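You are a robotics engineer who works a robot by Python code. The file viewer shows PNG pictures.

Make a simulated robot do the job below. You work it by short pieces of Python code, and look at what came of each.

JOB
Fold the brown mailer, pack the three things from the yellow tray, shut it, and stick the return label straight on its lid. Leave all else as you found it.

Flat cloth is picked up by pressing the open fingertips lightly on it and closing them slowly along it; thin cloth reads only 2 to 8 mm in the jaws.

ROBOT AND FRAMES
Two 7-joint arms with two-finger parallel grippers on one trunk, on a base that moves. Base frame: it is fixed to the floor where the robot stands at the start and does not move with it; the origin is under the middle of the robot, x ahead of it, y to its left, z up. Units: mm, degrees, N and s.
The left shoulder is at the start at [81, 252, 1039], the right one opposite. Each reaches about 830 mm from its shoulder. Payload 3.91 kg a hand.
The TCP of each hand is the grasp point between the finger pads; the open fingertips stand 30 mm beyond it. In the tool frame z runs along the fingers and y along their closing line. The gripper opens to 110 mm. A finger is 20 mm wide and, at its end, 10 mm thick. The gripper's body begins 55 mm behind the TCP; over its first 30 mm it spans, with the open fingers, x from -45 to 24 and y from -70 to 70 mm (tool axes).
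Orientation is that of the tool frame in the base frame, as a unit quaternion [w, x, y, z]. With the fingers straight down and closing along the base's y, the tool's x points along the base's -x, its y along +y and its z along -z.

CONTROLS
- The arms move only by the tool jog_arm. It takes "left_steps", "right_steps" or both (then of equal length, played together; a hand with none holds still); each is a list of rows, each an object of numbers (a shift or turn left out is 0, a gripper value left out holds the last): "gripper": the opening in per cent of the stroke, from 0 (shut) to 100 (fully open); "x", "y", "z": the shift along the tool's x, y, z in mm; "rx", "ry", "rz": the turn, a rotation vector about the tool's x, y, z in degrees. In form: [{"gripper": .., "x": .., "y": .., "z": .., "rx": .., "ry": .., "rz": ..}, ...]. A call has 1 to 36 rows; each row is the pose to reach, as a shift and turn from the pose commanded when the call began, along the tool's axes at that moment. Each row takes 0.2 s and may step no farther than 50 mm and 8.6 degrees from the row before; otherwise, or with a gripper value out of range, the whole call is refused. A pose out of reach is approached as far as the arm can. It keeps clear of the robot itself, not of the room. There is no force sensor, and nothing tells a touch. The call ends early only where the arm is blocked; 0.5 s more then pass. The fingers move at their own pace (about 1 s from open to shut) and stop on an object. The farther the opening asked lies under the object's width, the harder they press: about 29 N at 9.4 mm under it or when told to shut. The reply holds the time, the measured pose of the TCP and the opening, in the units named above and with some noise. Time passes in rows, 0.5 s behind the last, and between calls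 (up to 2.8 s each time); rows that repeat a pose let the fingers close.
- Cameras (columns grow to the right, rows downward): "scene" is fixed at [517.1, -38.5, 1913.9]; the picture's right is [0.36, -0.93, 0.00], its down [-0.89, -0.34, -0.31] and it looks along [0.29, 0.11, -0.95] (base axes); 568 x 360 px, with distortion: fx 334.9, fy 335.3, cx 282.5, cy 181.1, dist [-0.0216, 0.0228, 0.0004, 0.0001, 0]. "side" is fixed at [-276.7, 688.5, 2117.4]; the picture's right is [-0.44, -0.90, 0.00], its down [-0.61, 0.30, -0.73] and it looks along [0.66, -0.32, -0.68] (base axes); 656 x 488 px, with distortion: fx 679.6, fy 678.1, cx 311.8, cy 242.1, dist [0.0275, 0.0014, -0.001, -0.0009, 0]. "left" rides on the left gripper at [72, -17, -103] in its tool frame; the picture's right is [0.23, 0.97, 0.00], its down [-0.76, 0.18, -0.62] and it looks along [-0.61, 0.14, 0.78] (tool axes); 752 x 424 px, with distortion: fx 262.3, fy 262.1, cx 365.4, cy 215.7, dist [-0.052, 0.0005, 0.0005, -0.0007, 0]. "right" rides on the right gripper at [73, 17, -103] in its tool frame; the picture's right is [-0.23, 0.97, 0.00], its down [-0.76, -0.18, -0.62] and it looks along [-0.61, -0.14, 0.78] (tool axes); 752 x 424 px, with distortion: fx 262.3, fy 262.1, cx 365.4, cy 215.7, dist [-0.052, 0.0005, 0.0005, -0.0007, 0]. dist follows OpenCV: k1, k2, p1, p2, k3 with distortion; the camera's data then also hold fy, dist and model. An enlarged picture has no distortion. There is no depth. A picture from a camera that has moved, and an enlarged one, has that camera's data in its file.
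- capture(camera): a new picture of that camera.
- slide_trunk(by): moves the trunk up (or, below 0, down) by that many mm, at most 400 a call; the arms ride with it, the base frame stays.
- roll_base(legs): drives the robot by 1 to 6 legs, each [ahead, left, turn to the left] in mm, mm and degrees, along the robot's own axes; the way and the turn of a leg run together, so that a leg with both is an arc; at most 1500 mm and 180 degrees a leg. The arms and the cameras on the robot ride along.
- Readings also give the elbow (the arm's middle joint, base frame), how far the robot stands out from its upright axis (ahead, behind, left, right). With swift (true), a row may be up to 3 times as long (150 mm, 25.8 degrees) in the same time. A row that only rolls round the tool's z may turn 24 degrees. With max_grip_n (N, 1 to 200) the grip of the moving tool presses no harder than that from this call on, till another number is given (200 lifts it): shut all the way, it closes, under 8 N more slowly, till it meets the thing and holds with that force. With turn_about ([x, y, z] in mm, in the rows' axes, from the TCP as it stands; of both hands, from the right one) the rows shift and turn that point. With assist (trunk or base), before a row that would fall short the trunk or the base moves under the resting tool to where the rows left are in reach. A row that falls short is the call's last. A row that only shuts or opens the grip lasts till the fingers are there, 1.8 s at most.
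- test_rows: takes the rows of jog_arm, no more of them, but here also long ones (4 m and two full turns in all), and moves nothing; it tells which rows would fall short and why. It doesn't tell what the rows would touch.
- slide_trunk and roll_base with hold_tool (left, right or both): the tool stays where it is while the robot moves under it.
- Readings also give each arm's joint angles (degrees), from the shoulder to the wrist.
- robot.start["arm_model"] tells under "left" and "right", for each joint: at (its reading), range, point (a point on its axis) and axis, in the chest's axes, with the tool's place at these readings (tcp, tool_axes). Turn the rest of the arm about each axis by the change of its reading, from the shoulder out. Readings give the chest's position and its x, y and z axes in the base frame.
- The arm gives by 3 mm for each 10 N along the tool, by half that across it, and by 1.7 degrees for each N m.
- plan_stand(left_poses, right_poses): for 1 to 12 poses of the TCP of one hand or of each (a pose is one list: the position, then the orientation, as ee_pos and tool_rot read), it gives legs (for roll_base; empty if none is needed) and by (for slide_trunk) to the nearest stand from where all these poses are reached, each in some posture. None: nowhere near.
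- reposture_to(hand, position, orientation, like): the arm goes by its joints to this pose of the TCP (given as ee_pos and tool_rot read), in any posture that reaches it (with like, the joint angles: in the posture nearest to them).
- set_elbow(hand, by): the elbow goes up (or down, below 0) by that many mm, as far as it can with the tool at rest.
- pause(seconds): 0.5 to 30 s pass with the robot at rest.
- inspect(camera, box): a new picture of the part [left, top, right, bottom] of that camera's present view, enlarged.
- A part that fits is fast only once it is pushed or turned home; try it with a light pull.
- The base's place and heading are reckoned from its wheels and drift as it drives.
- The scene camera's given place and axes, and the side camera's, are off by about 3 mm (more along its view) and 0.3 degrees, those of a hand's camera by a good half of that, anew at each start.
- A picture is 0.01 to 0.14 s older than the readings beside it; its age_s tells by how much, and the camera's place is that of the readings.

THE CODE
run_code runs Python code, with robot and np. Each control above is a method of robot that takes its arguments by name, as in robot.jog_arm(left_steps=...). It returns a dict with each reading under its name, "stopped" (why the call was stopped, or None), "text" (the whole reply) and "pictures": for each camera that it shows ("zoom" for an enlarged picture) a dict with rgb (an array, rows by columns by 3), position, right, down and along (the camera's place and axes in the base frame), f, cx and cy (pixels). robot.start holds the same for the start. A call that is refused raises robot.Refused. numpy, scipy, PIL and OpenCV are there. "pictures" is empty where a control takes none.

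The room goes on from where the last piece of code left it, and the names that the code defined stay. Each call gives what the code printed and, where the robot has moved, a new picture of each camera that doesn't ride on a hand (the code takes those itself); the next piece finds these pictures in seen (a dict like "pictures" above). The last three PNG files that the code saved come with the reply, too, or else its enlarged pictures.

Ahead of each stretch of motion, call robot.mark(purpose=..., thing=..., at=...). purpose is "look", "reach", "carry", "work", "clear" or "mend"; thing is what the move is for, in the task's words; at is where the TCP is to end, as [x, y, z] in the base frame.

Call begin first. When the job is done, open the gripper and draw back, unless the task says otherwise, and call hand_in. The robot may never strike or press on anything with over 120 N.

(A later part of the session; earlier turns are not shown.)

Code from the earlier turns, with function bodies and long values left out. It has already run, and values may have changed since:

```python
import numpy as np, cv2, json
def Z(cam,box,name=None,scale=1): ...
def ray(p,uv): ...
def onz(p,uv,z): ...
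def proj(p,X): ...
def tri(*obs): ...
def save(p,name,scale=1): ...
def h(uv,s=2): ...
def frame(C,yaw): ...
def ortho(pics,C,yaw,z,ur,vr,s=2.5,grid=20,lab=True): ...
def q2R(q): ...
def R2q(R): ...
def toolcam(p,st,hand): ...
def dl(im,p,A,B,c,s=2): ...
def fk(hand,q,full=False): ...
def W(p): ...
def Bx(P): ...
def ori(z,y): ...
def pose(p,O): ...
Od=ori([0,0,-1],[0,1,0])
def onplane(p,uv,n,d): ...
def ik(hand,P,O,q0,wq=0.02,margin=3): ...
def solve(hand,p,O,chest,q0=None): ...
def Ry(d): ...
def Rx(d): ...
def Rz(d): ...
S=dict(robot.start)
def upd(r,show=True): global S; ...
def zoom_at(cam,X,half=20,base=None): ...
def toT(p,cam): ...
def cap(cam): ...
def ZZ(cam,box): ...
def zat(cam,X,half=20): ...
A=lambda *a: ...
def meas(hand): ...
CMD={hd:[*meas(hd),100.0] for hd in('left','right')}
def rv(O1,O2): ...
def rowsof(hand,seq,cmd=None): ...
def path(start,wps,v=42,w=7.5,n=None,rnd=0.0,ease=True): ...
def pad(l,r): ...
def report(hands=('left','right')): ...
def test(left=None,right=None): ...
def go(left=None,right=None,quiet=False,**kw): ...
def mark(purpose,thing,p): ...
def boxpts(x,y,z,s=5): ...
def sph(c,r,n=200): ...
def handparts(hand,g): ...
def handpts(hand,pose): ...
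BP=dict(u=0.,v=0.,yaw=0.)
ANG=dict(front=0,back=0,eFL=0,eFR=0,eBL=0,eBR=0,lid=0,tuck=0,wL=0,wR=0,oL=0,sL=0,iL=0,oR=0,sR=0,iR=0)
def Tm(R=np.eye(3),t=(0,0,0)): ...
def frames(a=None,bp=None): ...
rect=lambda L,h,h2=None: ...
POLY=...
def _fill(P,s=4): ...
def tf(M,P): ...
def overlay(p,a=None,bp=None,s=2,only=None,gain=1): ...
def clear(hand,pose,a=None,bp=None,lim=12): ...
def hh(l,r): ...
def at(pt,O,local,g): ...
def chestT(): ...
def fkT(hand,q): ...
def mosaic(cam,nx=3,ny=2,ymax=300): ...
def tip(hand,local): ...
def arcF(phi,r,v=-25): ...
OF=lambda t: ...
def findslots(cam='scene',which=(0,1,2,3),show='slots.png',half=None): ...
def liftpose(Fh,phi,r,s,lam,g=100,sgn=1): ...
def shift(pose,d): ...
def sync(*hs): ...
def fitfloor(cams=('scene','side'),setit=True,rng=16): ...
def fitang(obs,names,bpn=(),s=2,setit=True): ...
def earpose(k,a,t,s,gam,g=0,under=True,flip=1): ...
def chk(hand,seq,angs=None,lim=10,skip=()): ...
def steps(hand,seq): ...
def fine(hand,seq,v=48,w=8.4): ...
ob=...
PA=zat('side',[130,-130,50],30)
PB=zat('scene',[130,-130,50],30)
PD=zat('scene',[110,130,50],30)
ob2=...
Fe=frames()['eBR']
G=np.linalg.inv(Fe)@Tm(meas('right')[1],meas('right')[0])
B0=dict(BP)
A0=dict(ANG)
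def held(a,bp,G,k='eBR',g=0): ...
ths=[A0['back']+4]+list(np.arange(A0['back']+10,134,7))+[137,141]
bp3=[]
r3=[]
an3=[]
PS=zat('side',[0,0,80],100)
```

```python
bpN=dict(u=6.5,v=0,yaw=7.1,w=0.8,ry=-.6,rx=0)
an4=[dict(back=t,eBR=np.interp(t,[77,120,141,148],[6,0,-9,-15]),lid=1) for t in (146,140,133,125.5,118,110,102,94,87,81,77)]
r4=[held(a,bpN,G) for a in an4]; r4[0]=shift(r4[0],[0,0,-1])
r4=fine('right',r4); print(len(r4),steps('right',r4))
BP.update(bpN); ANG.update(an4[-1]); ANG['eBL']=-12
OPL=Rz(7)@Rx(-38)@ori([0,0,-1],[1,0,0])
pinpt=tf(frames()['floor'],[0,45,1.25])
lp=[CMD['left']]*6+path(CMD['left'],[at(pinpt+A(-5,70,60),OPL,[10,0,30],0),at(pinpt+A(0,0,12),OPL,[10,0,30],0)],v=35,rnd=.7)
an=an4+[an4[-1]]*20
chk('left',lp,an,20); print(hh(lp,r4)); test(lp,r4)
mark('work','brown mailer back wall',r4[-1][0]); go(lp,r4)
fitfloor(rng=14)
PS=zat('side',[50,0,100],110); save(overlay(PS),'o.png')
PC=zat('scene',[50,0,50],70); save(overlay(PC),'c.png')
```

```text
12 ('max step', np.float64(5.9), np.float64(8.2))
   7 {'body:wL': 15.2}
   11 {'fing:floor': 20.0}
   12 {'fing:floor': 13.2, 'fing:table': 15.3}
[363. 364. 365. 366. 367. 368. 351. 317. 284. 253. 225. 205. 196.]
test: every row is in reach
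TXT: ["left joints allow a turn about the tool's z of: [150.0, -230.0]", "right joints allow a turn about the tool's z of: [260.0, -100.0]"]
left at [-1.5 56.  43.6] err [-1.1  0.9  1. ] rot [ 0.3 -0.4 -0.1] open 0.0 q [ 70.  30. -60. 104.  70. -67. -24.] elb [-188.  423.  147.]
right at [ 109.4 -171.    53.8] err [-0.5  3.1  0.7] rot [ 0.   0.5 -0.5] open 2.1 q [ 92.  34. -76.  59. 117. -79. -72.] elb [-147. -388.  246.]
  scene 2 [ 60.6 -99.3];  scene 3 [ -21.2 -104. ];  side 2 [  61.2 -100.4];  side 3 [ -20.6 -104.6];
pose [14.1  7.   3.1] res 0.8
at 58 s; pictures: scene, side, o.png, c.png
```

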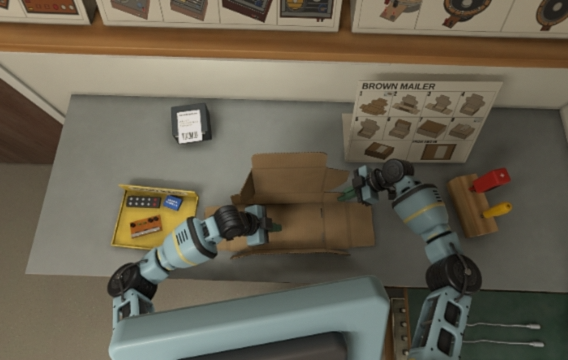

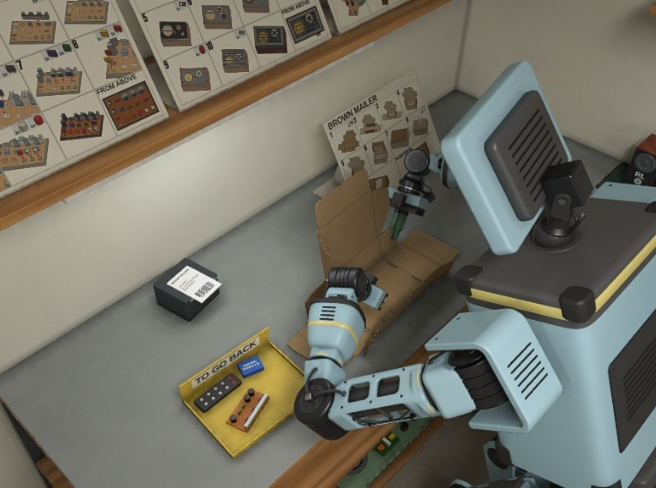

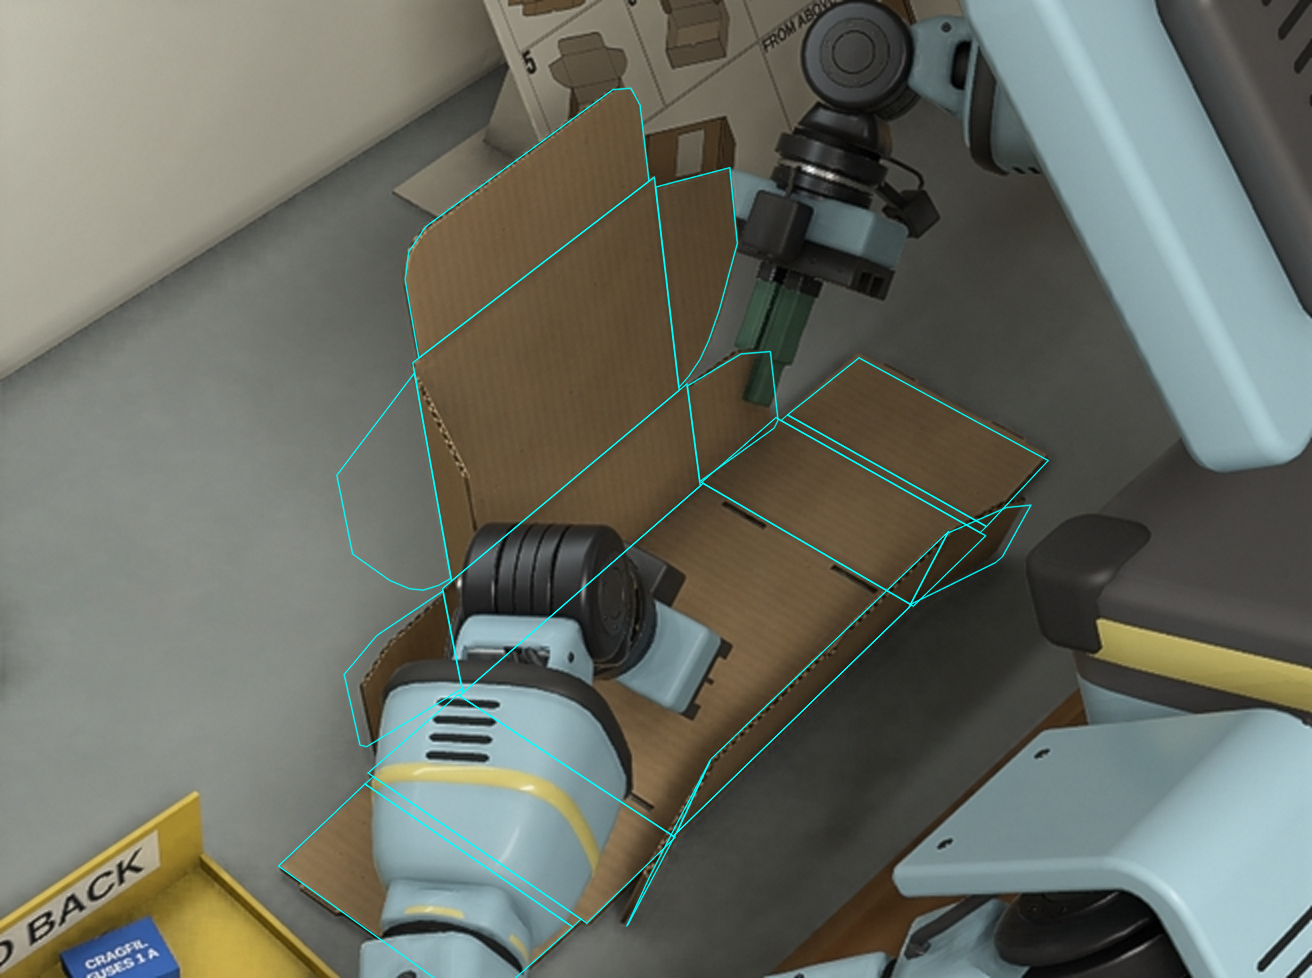

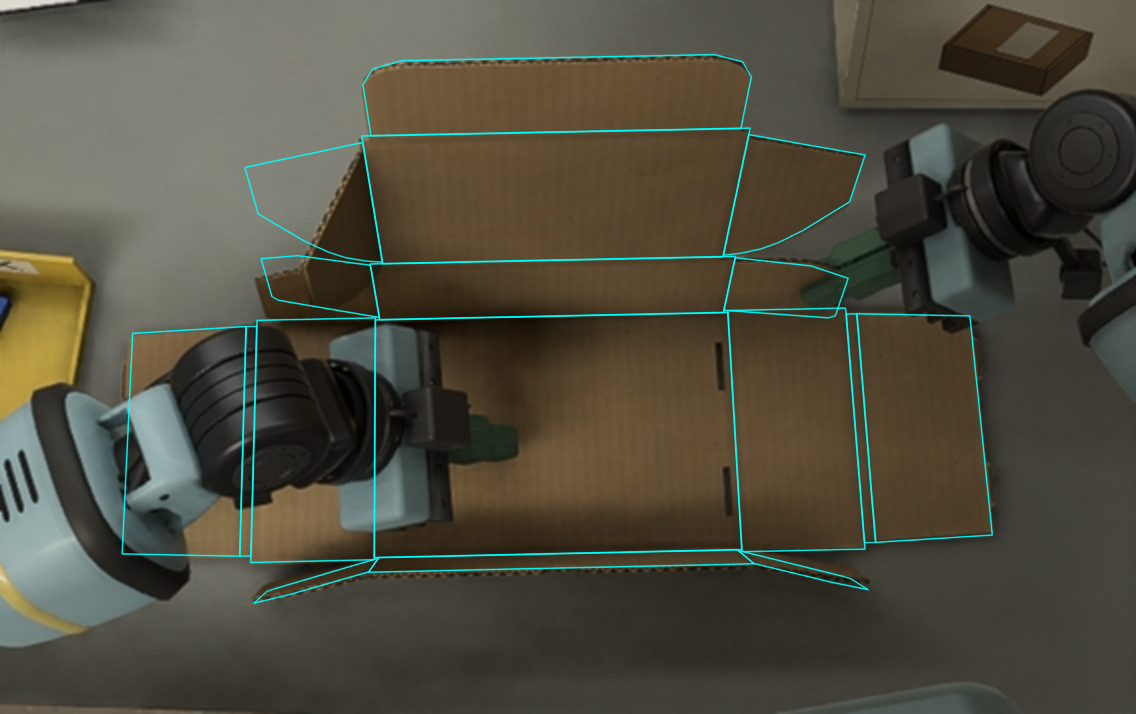

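```python
ANG.update(wL=60,eBL=0)
PA=zat('side',[110,-130,40],32); save(overlay(PA,gain=1.5),'a.png')
PB=zat('scene',[110,-130,40],30); save(overlay(PB,gain=1.8),'b.png')
PD=zat('scene',[100,130,100],34); save(overlay(PD,gain=1.8),'c.png')
```

```text
at 58 s; pictures: a.png, b.png, c.png
```

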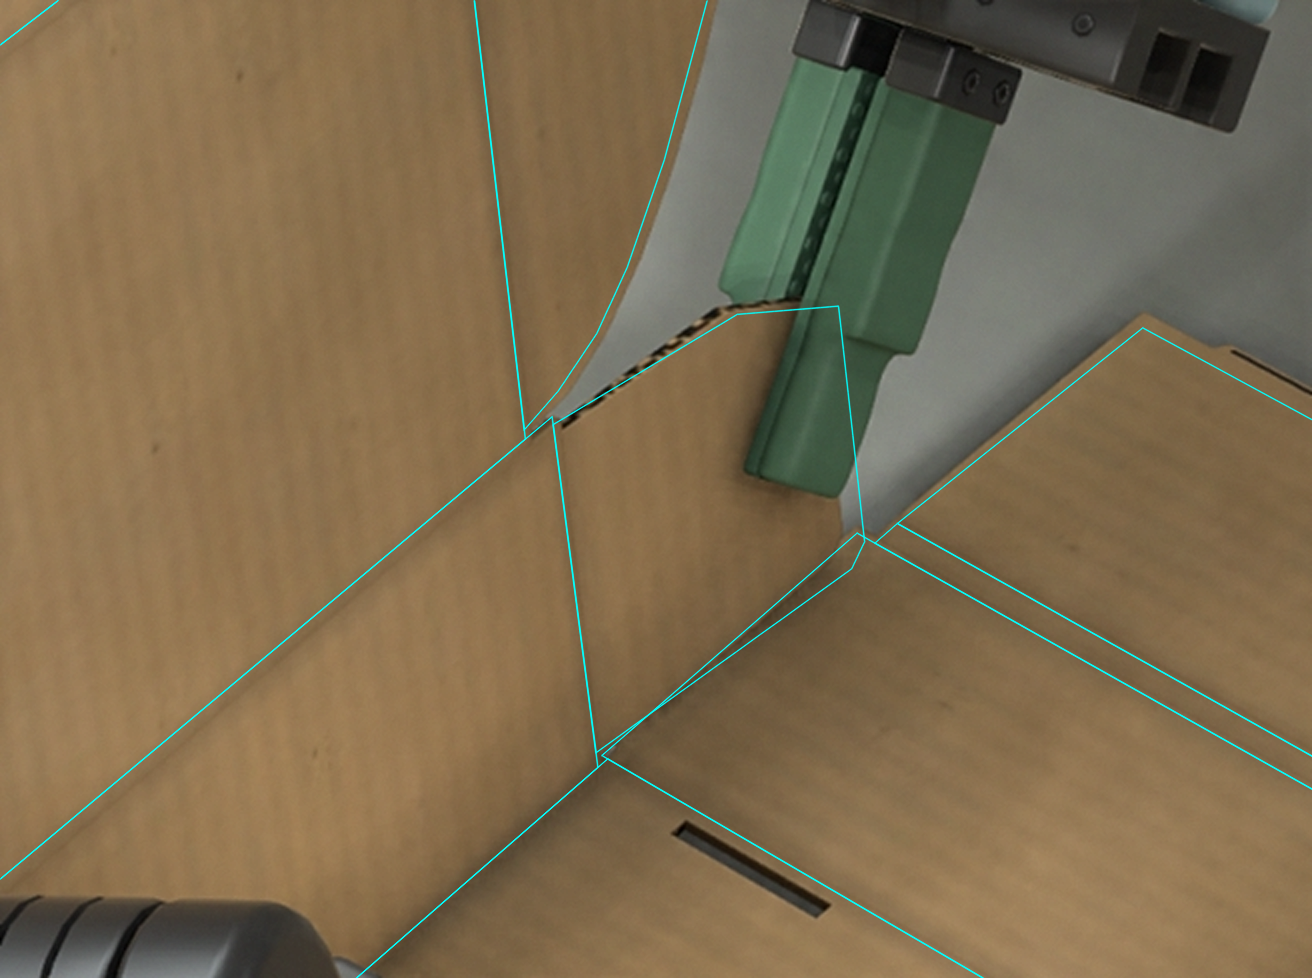

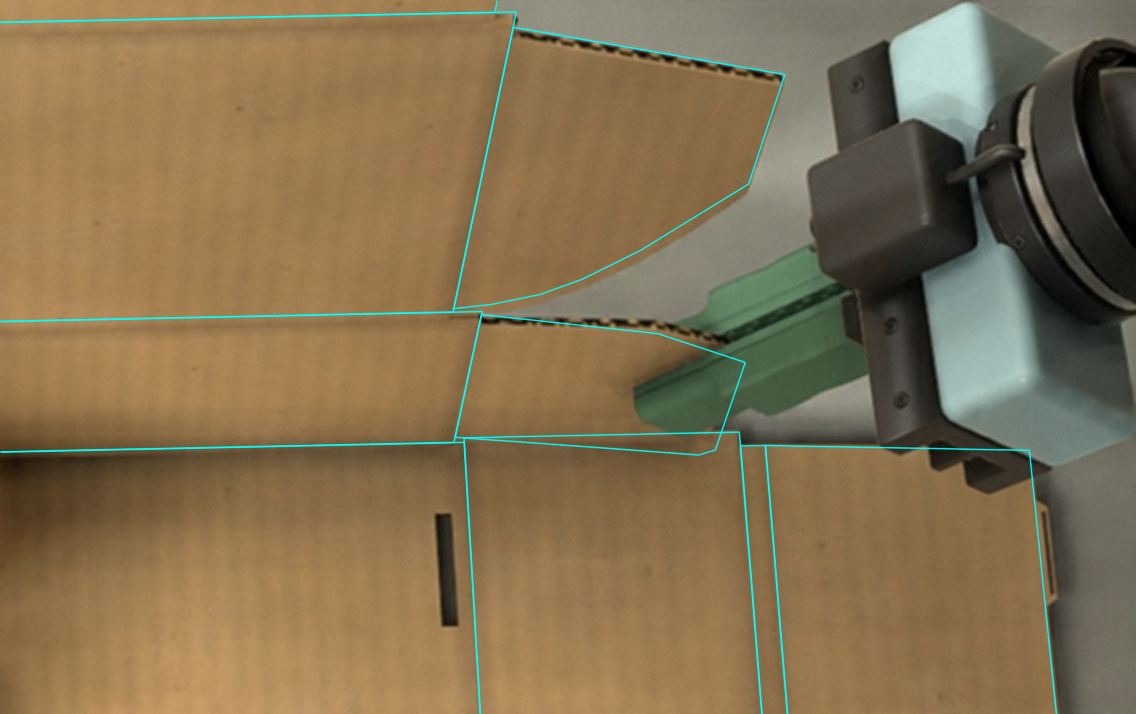

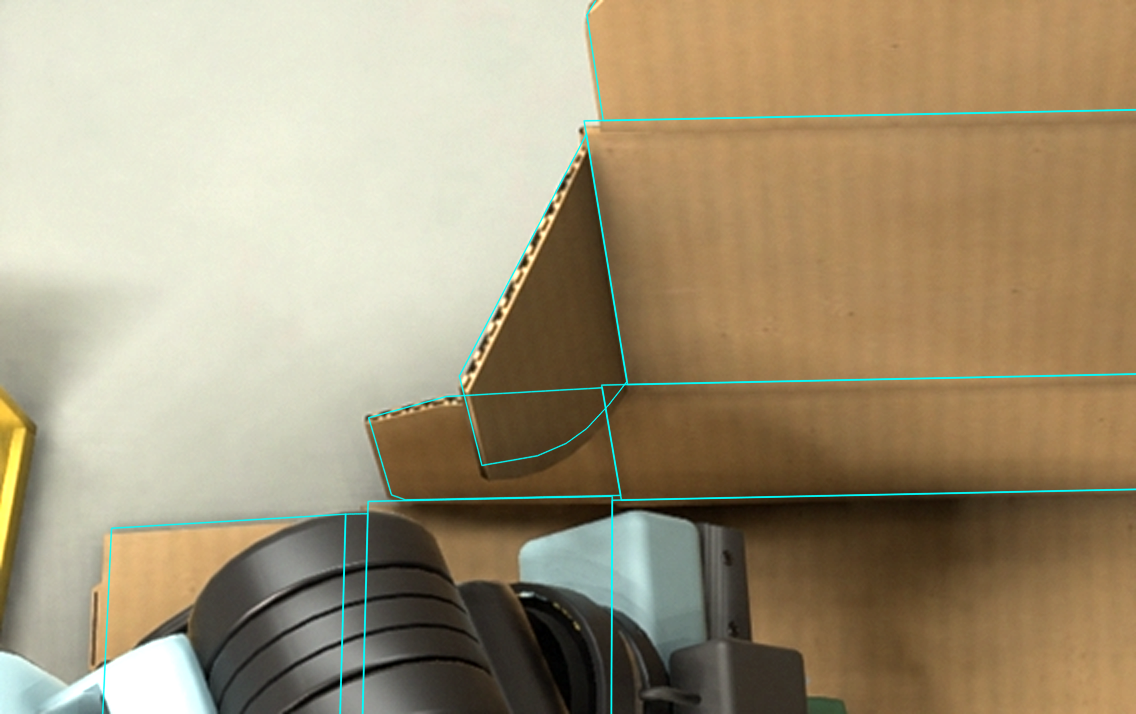

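```python
ANG.update(wL=61,eBR=2,back=77,lid=1); BP.update(u=13,v=7,yaw=3.1,w=0.8,ry=-.6,rx=0)
Fe=frames()['eBR']; G=np.linalg.inv(Fe)@Tm(meas('right')[1],meas('right')[0]); print(G.round(2).tolist(), tf(G,[0,0,30]))
def iktrace(hand,seq,every=1):
    q=np.array(S[hand+'_joint angles'])
    for i,x in enumerate(seq):
        q,n,pts=solve(hand,x[0],x[1],chestT(),q)
        if i%every==0 or i==len(seq)-1: print('  ',i,q.round(),round(n,1),pts[3].round())
an5=[dict(eBR=a) for a in np.arange(8,153,8)]
r5=[held(a,dict(w=0,ry=0),G) for a in an5]
test(None,r5); iktrace('right',r5,3); chk('right',r5,an5,15,('fing:eBR',)); print(hh(None,r5))
```

```text
[[0.75, 0.02, -0.66, 70.29], [-0.66, -0.01, -0.75, 54.33], [-0.02, 1.0, 0.01, -0.68], [0.0, 0.0, 0.0, 1.0]] [50.5 31.8 -0.5]
test: every row is in reach
   0 [ 90.  38. -75.  66. 114. -74. -63.] 0.0 [-159. -406.  241.]
   3 [ 88.  48. -76.  92.  97. -57. -24.] 0.0 [-197. -454.  247.]
   6 [ 90.  50. -80. 108.  68. -56.  23.] 0.0 [-201. -460.  253.]
   9 [ 89.  42. -81. 114.  47. -74.  60.] 0.0 [-174. -425.  240.]
   12 [ 97.  29. -90. 109.  45. -90.  90.] 0.0 [-127. -361.  258.]
   15 [ 110.   13. -106.   94.   60.  -94.  115.] 0.0 [ -90. -275.  314.]
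   18 [ 113.   -2. -115.   70.   77.  -97.  126.] 0.0 [ -87. -188.  329.]
   17 {'body:lid': 8.1}
   18 {'fing:back': 11.1, 'body:back': 11.3, 'body:lid': 0.9}
[191. 187. 182. 177. 171. 166. 160. 154. 147. 134. 118. 102.  82.  61.  33.  10.   1.   1.   1.]
at 58 s; pictures: scene, side
```

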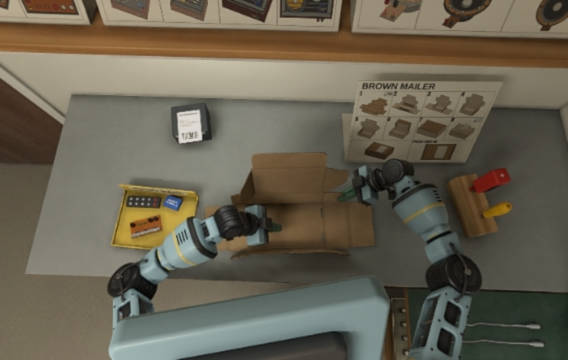

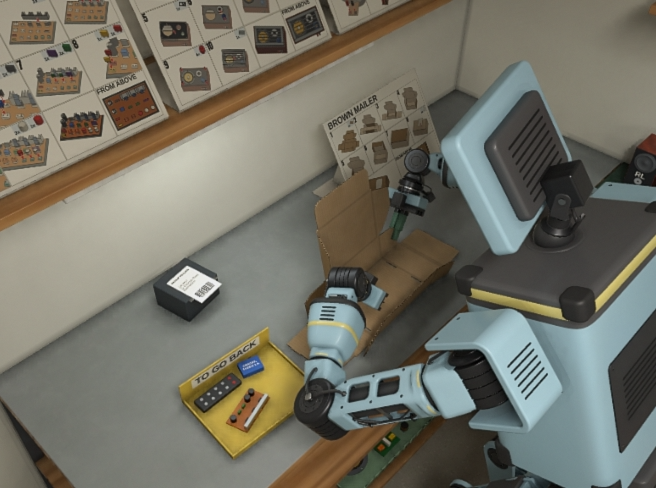

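```python
def touch(hand,O,g,Fp,xy,side=None,face=-1,poly=None,local=None):
    """put the finger's tip at xy of the panel frame Fp and shift along its normal till the finger just touches that face"""
    loc=local if local is not None else [0,(side or 0)*g*.55,30]
    x=at(tf(Fp,[xy[0],xy[1],face*1.25]),O,loc,g)
    f=handparts(hand,g)[0]
    if side: f=f[f[:,1]*side>=0]
    Q=tf(np.linalg.inv(Fp),x[0]+f@O.T)
    if poly is not None:
        pp=poly.astype(np.float32); m=np.array([cv2.pointPolygonTest(pp,(float(a),float(b)),False)>=0 for a,b in Q[:,:2]]); Q=Q[m] if m.any() else Q
    d=(face*1.25-Q[:,2])*face
    return (x[0]+Fp[:3,2]*face*d.max(),O,g)
sync()
pinpt=A(2,51,0)
lp=path(CMD['left'],[at(pinpt+A(0,0,-5.5),OPL,[10,0,30],0)],n=3)
BP.update(w=0,ry=0)
an5=[dict(eBR=a) for a in (5,12,20,28,36,44,52,60)]
r5=[held(a,None,G) for a in an5]; O60=r5[-1][1]
for a,g in ((67,18),(75,36),(85,52),(97,55),(110,55),(123,55),(136,52),(148,50),(156,48),(159,48)):
    an5.append(dict(eBR=a)); r5.append(touch('right',O60,g,frames(an5[-1])['eBR'],(np.interp(a,[60,100],[50.5,55]),np.interp(a,[60,100],[32,38])),side=-1,poly=POLY['eBR']))
print(steps('right',r5)); chk('right',r5,an5,14,('fing:eBR',)); print(hh([lp[-1]],r5)); print(clear('left',lp[-1],lim=25)); test(lp,r5)
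print(O60[:,1],frames(dict(eBR=60))['eBR'][:3,2])
```

```text
('max step', np.float64(17.0), np.float64(8.0))
[200. 196. 192. 188. 182. 177. 171. 165. 145. 123. 103.  94.  85.  75.  68.  63.  61.  60.]
{'fing:floor': 0.5, 'fing:table': -3.0, 'body:front': 22.0, 'body:eFL': 23.2, 'body:wL': 22.0}
test: every row is in reach
[-0.6  0.8  0.1] [-0.5  0.8  0.1]
at 58 s; pictures: scene, side
```

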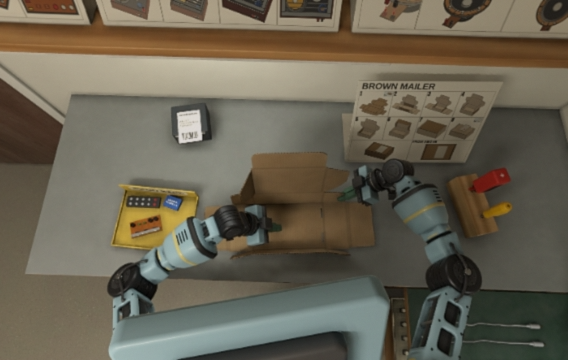

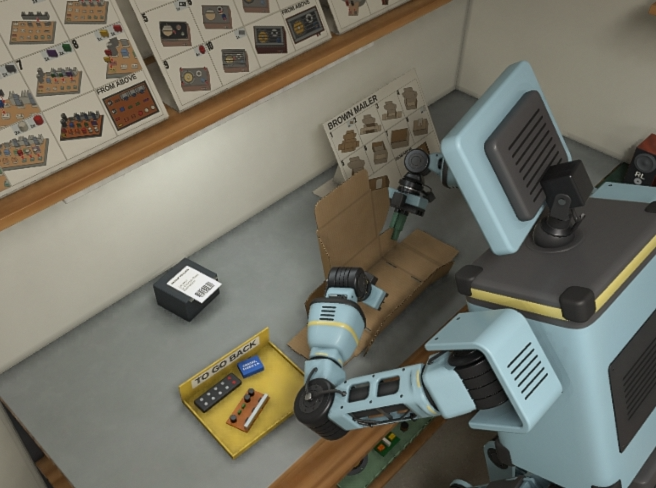

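```python
an5=an5[:8]; r5=r5[:8]
for a,g in ((67,18),(75,36),(85,52),(97,55),(110,55),(123,55),(136,52),(148,50),(156,48),(160,48)):
    an5.append(dict(eBR=a)); r5.append(touch('right',O60,g,frames(an5[-1])['eBR'],(np.interp(a,[60,100],[50.5,57]),np.interp(a,[60,120],[32,24])),side=-1,poly=POLY['eBR']))
chk('right',r5,an5,14,('fing:eBR',)); print(hh([lp[-1]],r5).min())
mark('reach','brown mailer floor',lp[-1][0]); go(lp)
mark('work','brown mailer back right ear',r5[-1][0]); go(None,r5)
ANG['eBR']=158
fitfloor(rng=14)
PA=zat('side',[70,-60,40],50); save(overlay(PA,gain=1.5),'a.png')
save(overlay(cap('right'),gain=1.3),'r.png')
```

```text
50.0
TXT: ["left joints allow a turn about the tool's z of: [150.0, -230.0]"]
left at [ 0.9 59.4 28.9] err [ 0.2 -2.1  4.6] rot [-0.2 -0.2  0.5] open 0.0 q [ 69.  31. -60. 103.  69. -65. -26.] elb [-191.  427.  143.]
TXT: ["right joints allow a turn about the tool's z of: [190.0, -260.0]"]
right at [ 42.6 -44.6  56.8] err [-1.5 -3.  -0.5] rot [ 0.2 -0.2  0.4] open 52.7 q [ 95.  36. -90. 108.  56. -58.  46.] elb [-145. -394.  256.]
  side 3 [ -20.8 -103.8];too few slots
at 63 s; pictures: scene, side, a.png, r.png
```

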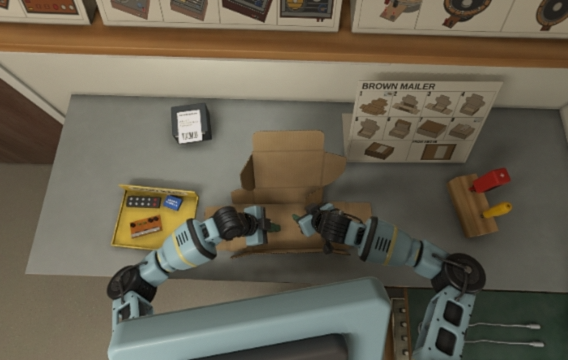

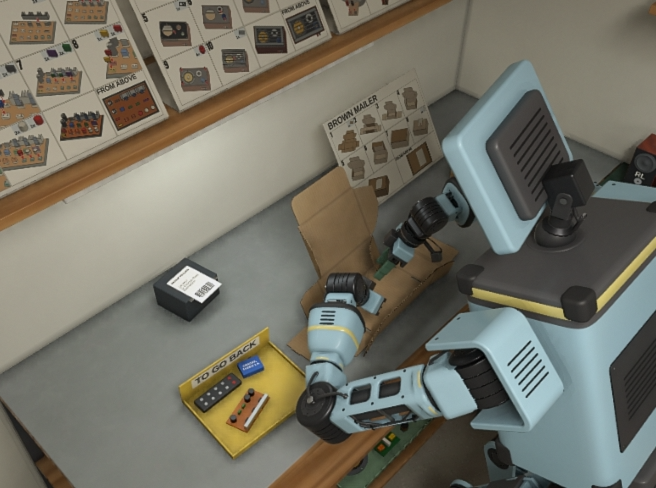

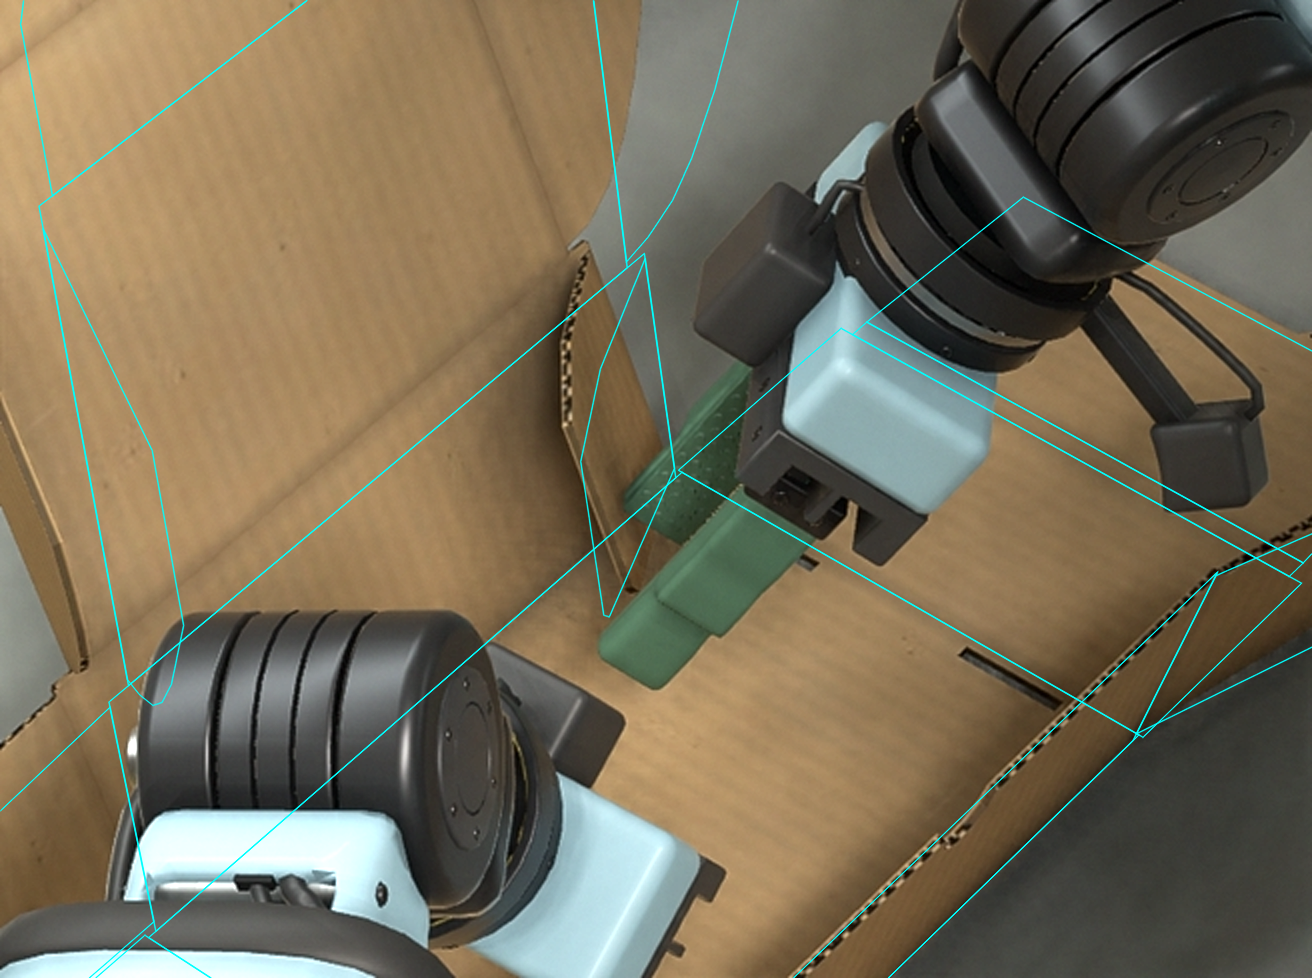

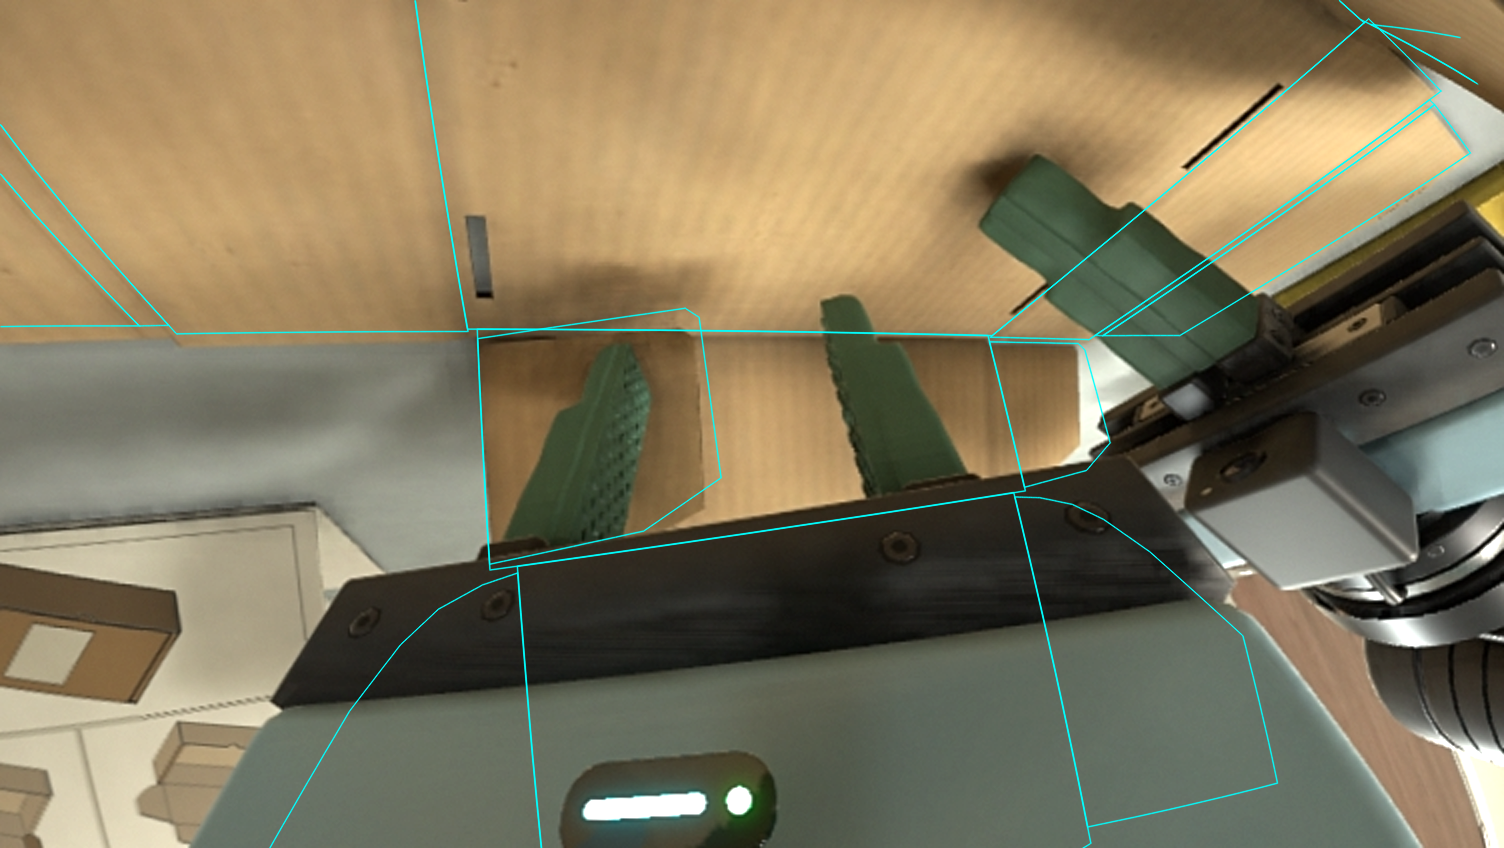

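```python
ra=[touch('right',O60,g,frames(dict(eBR=a))['eBR'],(57,s),side=-1,poly=POLY['eBR']) for a,g,s in((148,50,24),(130,52,25),(110,52,28),(90,50,32),(72,48,40))]
ANG['eBR']=80
OE=Rz(3)@Ry(-12)@Rx(14)@Od
print(OE[:,2])
def earpush(hand,k,O,a,t,s,gap=0,aa=None):
    F=frames({**(aa or {}),k:a})[k]; sg=1 if POLY[k][:,1].mean()>0 else -1
    x=touch(hand,O,0,F,(t,sg*s),poly=POLY[k]); return (x[0]-F[:3,2]*gap,O,0)
e0=earpush('right','eFR',OE,-15,55,28,12)
e=ra[-1]
rb=path(e,[(e[0]+A(-22,-20,52),None,40),(A(-70,-170,135),OE,0),shift(e0,[-8,-8,50]),e0],v=36,rnd=.6)
print(steps('right',ra+rb)); chk('right',rb,None,9); print(hh(None,ra+rb).min())
test(None,ra+rb)
mark('reach','brown mailer front right ear',rb[-1][0]); go(None,ra+rb)
fitfloor(rng=14)
PA=zat('side',[50,-60,60],75); save(overlay(PA,gain=1.3),'a.png')
PB=zat('scene',[50,-60,40],50); save(overlay(PB,gain=1.5),'b.png')
```

```text
[ 0.2  0.3 -0.9]
('max step', np.float64(31.8), np.float64(7.0))
53.0
test: every row is in reach
TXT: ["right joints allow a turn about the tool's z of: [100.0, -260.0]"]
right at [-107.9 -169.4   43.6] err [-1.  -3.9 -2.4] rot [-0.1 -0.5  0. ] open 0.1 q [ 91.  62. -92. 135.  59. -65.  73.] elb [-249. -499.  275.]
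  scene 2 [ 60.5 -99. ];  scene 3 [ -21.2 -103.9];  side 2 [ 60.5 -99. ];  side 3 [ -20.6 -103.7];
pose [13.3  7.6  3.4] res 0.5
at 67 s; pictures: scene, side, a.png, b.png
```

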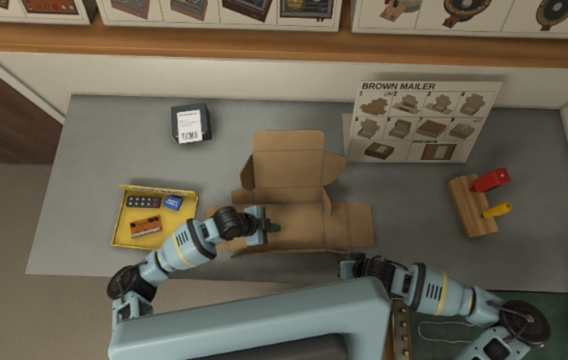

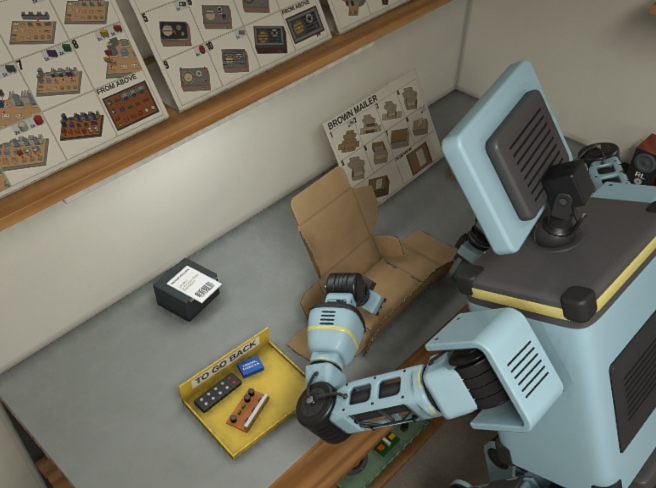

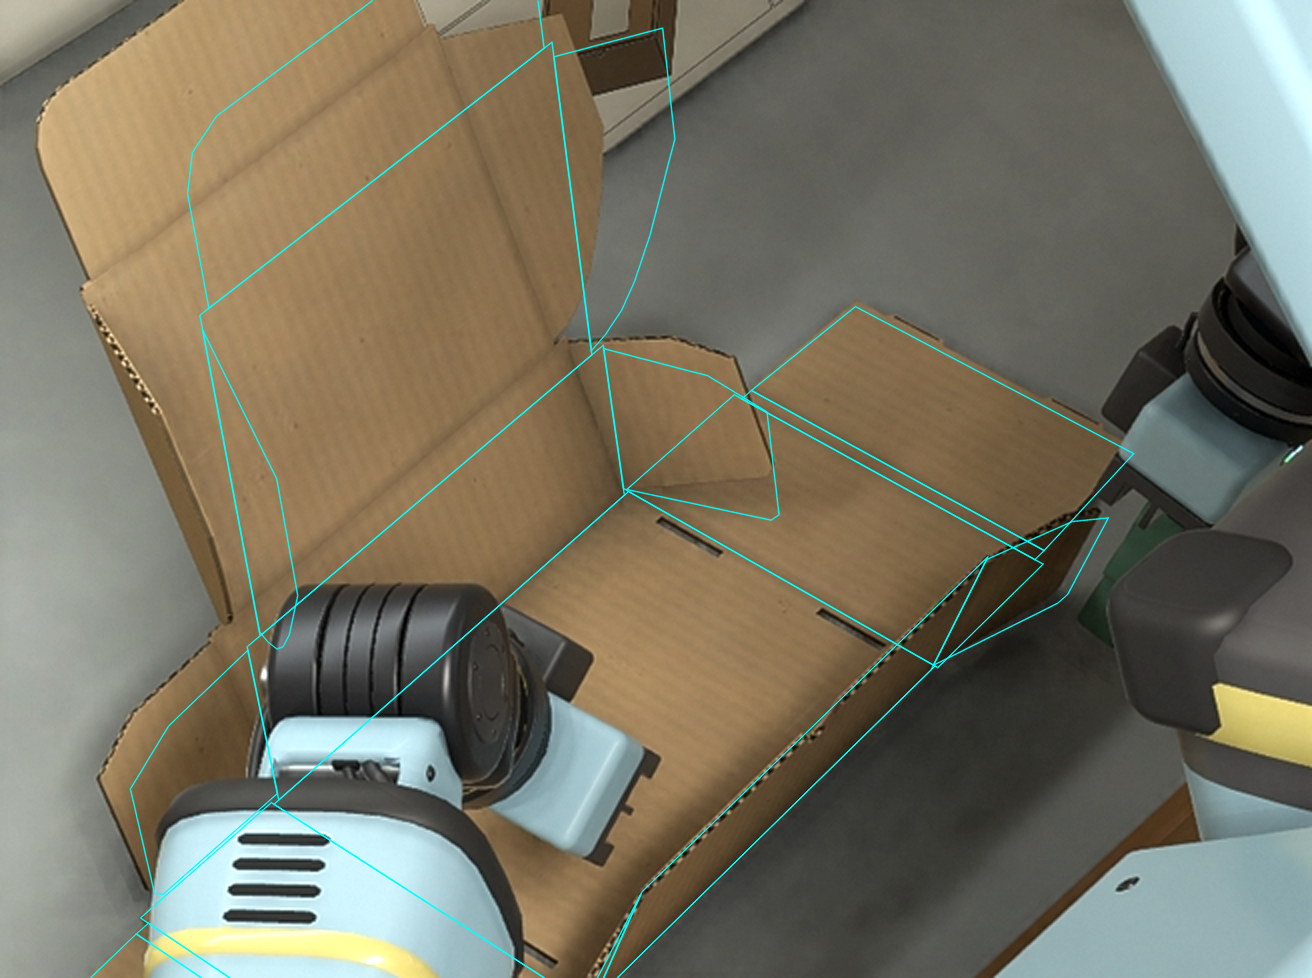

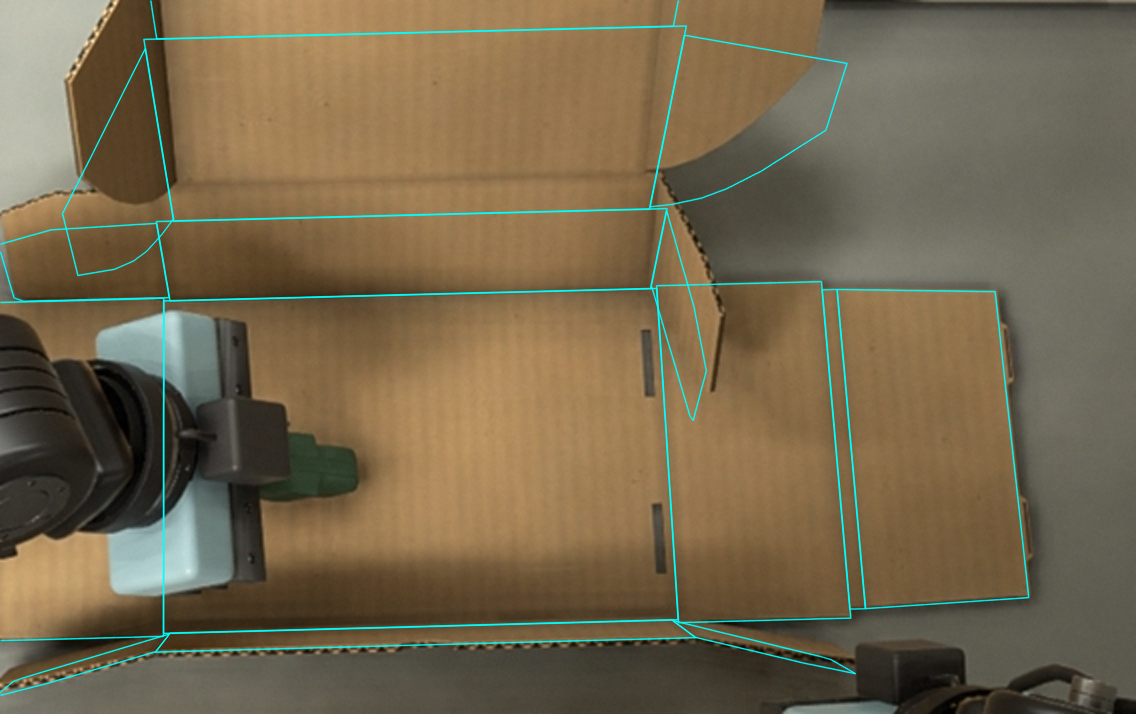

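```python
fitang([(PA,(83,288),'lid',(149.7,105)),(PA,(432,24),'lid',(149.7,-105)),(PA,(567,338),'back',(76.7,-112.7)),(PA,(215,627),'back',(76.7,112.7)),(PB,(660,170),'back',(76.7,-112.7)),(PA,(735,356),'eBR',(72,59)),(PA,(773,468),'eBR',(72,7)),(PB,(724,313),'eBR',(72,59)),(PB,(713,388),'eBR',(72,7)),(PA,(98,778),'eBL',(72,-59)),(PB,(68,80),'wL',(67.5,-119)),(PA,(158,412),'wL',(67.5,-119))],['back','lid','eBR','eBL','wL'])
fitang([(PA,(987,558),'front',(76.7,112.7)),(PA,(642,891),'front',(76.7,-112.7)),(PB,(694,640),'front',(76.7,112.7)),(PB,(155,655),'front',(76.7,-112.7)),(PA,(1098,510),'eFR',(72,-59))],['front','eFR'])
print(S['chest position'])
```

```text
{'back': 62.1, 'lid': -0.2, 'eBR': 73.6, 'eBL': -1.7, 'wL': 61.7} res mm [-0.8  0.3  0.1  0.  -0.7 -0.3 -2.1  3.3  0.9  1.1 -0.   0.3  0.3 -0.9 -0.1  0.2  0.1  1.4 -0.   0.2 -0.6 -0.1  0.6  0.1]
{'front': 77.4, 'eFR': -10.5} res mm [ 0.8 -0.2  0.4  0.6  0.6 -0.4  0.  -0.7  0.6 -0.6]
[281.3, -123.4, 1177.1]
at 67 s; pictures: none, as the robot has not moved
```

```python
sync('right'); ANG.update(eFL=-13)
al=[-10,3,18,35,52,70,88,106,124,140,153,162,165]
rp=[earpush('right','eFR',OE,a,57,np.interp(a,[-10,90,165],[26,18,13])) for a in al]
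an=[dict(eFR=a) for a in al]
print(steps('right',rp)); chk('right',rp,an,9,('fing:eFR',)); print(hh(None,rp).min())
mark('work','brown mailer front right ear',rp[-1][0]); go(None,rp)
ANG['eFR']=160
PB=zat('scene',[-30,-60,40],45); save(overlay(PB,gain=1.5),'b0.png')
al=[152,135,115,95,78,66]
rp=[earpush('right','eFR',OE,a,57,np.interp(a,[60,90,165],[26,18,13])) for a in al]
mark('clear','brown mailer front right ear',rp[-1][0]); go(None,rp)
ANG['eFR']=80
fitfloor(rng=14)
PA=zat('side',[0,-80,60],65); save(overlay(PA,gain=1.3),'a.png')
PB=zat('scene',[0,-60,40],50); save(overlay(PB,gain=1.5),'b.png')
```

```text
('max step', np.float64(20.7), np.float64(0.6))
84.0
TXT: ["right joints allow a turn about the tool's z of: [140.0, -270.0]"]
right at [-41.1 -62.9  48.1] err [0.  1.1 2.2] rot [-0.2 -0.1 -0. ] open 0.1 q [ 96.  38. -91. 118.  63. -70.  78.] elb [-154. -409.  258.]
TXT: ["right joints allow a turn about the tool's z of: [110.0, -240.0]"]
right at [ -19.5 -149.2   60.2] err [ 0.8  1.5 -0.9] rot [-0.2 -0.1 -0. ] open 0.1 q [ 98.  52. -90. 118.  71. -66.  64.] elb [-197. -467.  281.]
  scene 2 [ 61.2 -98.6];  scene 3 [ -20.6 -103.7];  side 2 [ 61.  -98.4];  side 3 [ -20.1 -103.7];
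pose [13.4  7.9  3.7] res 0.5
at 72 s; pictures: scene, side, b0.png, a.png, b.png
```

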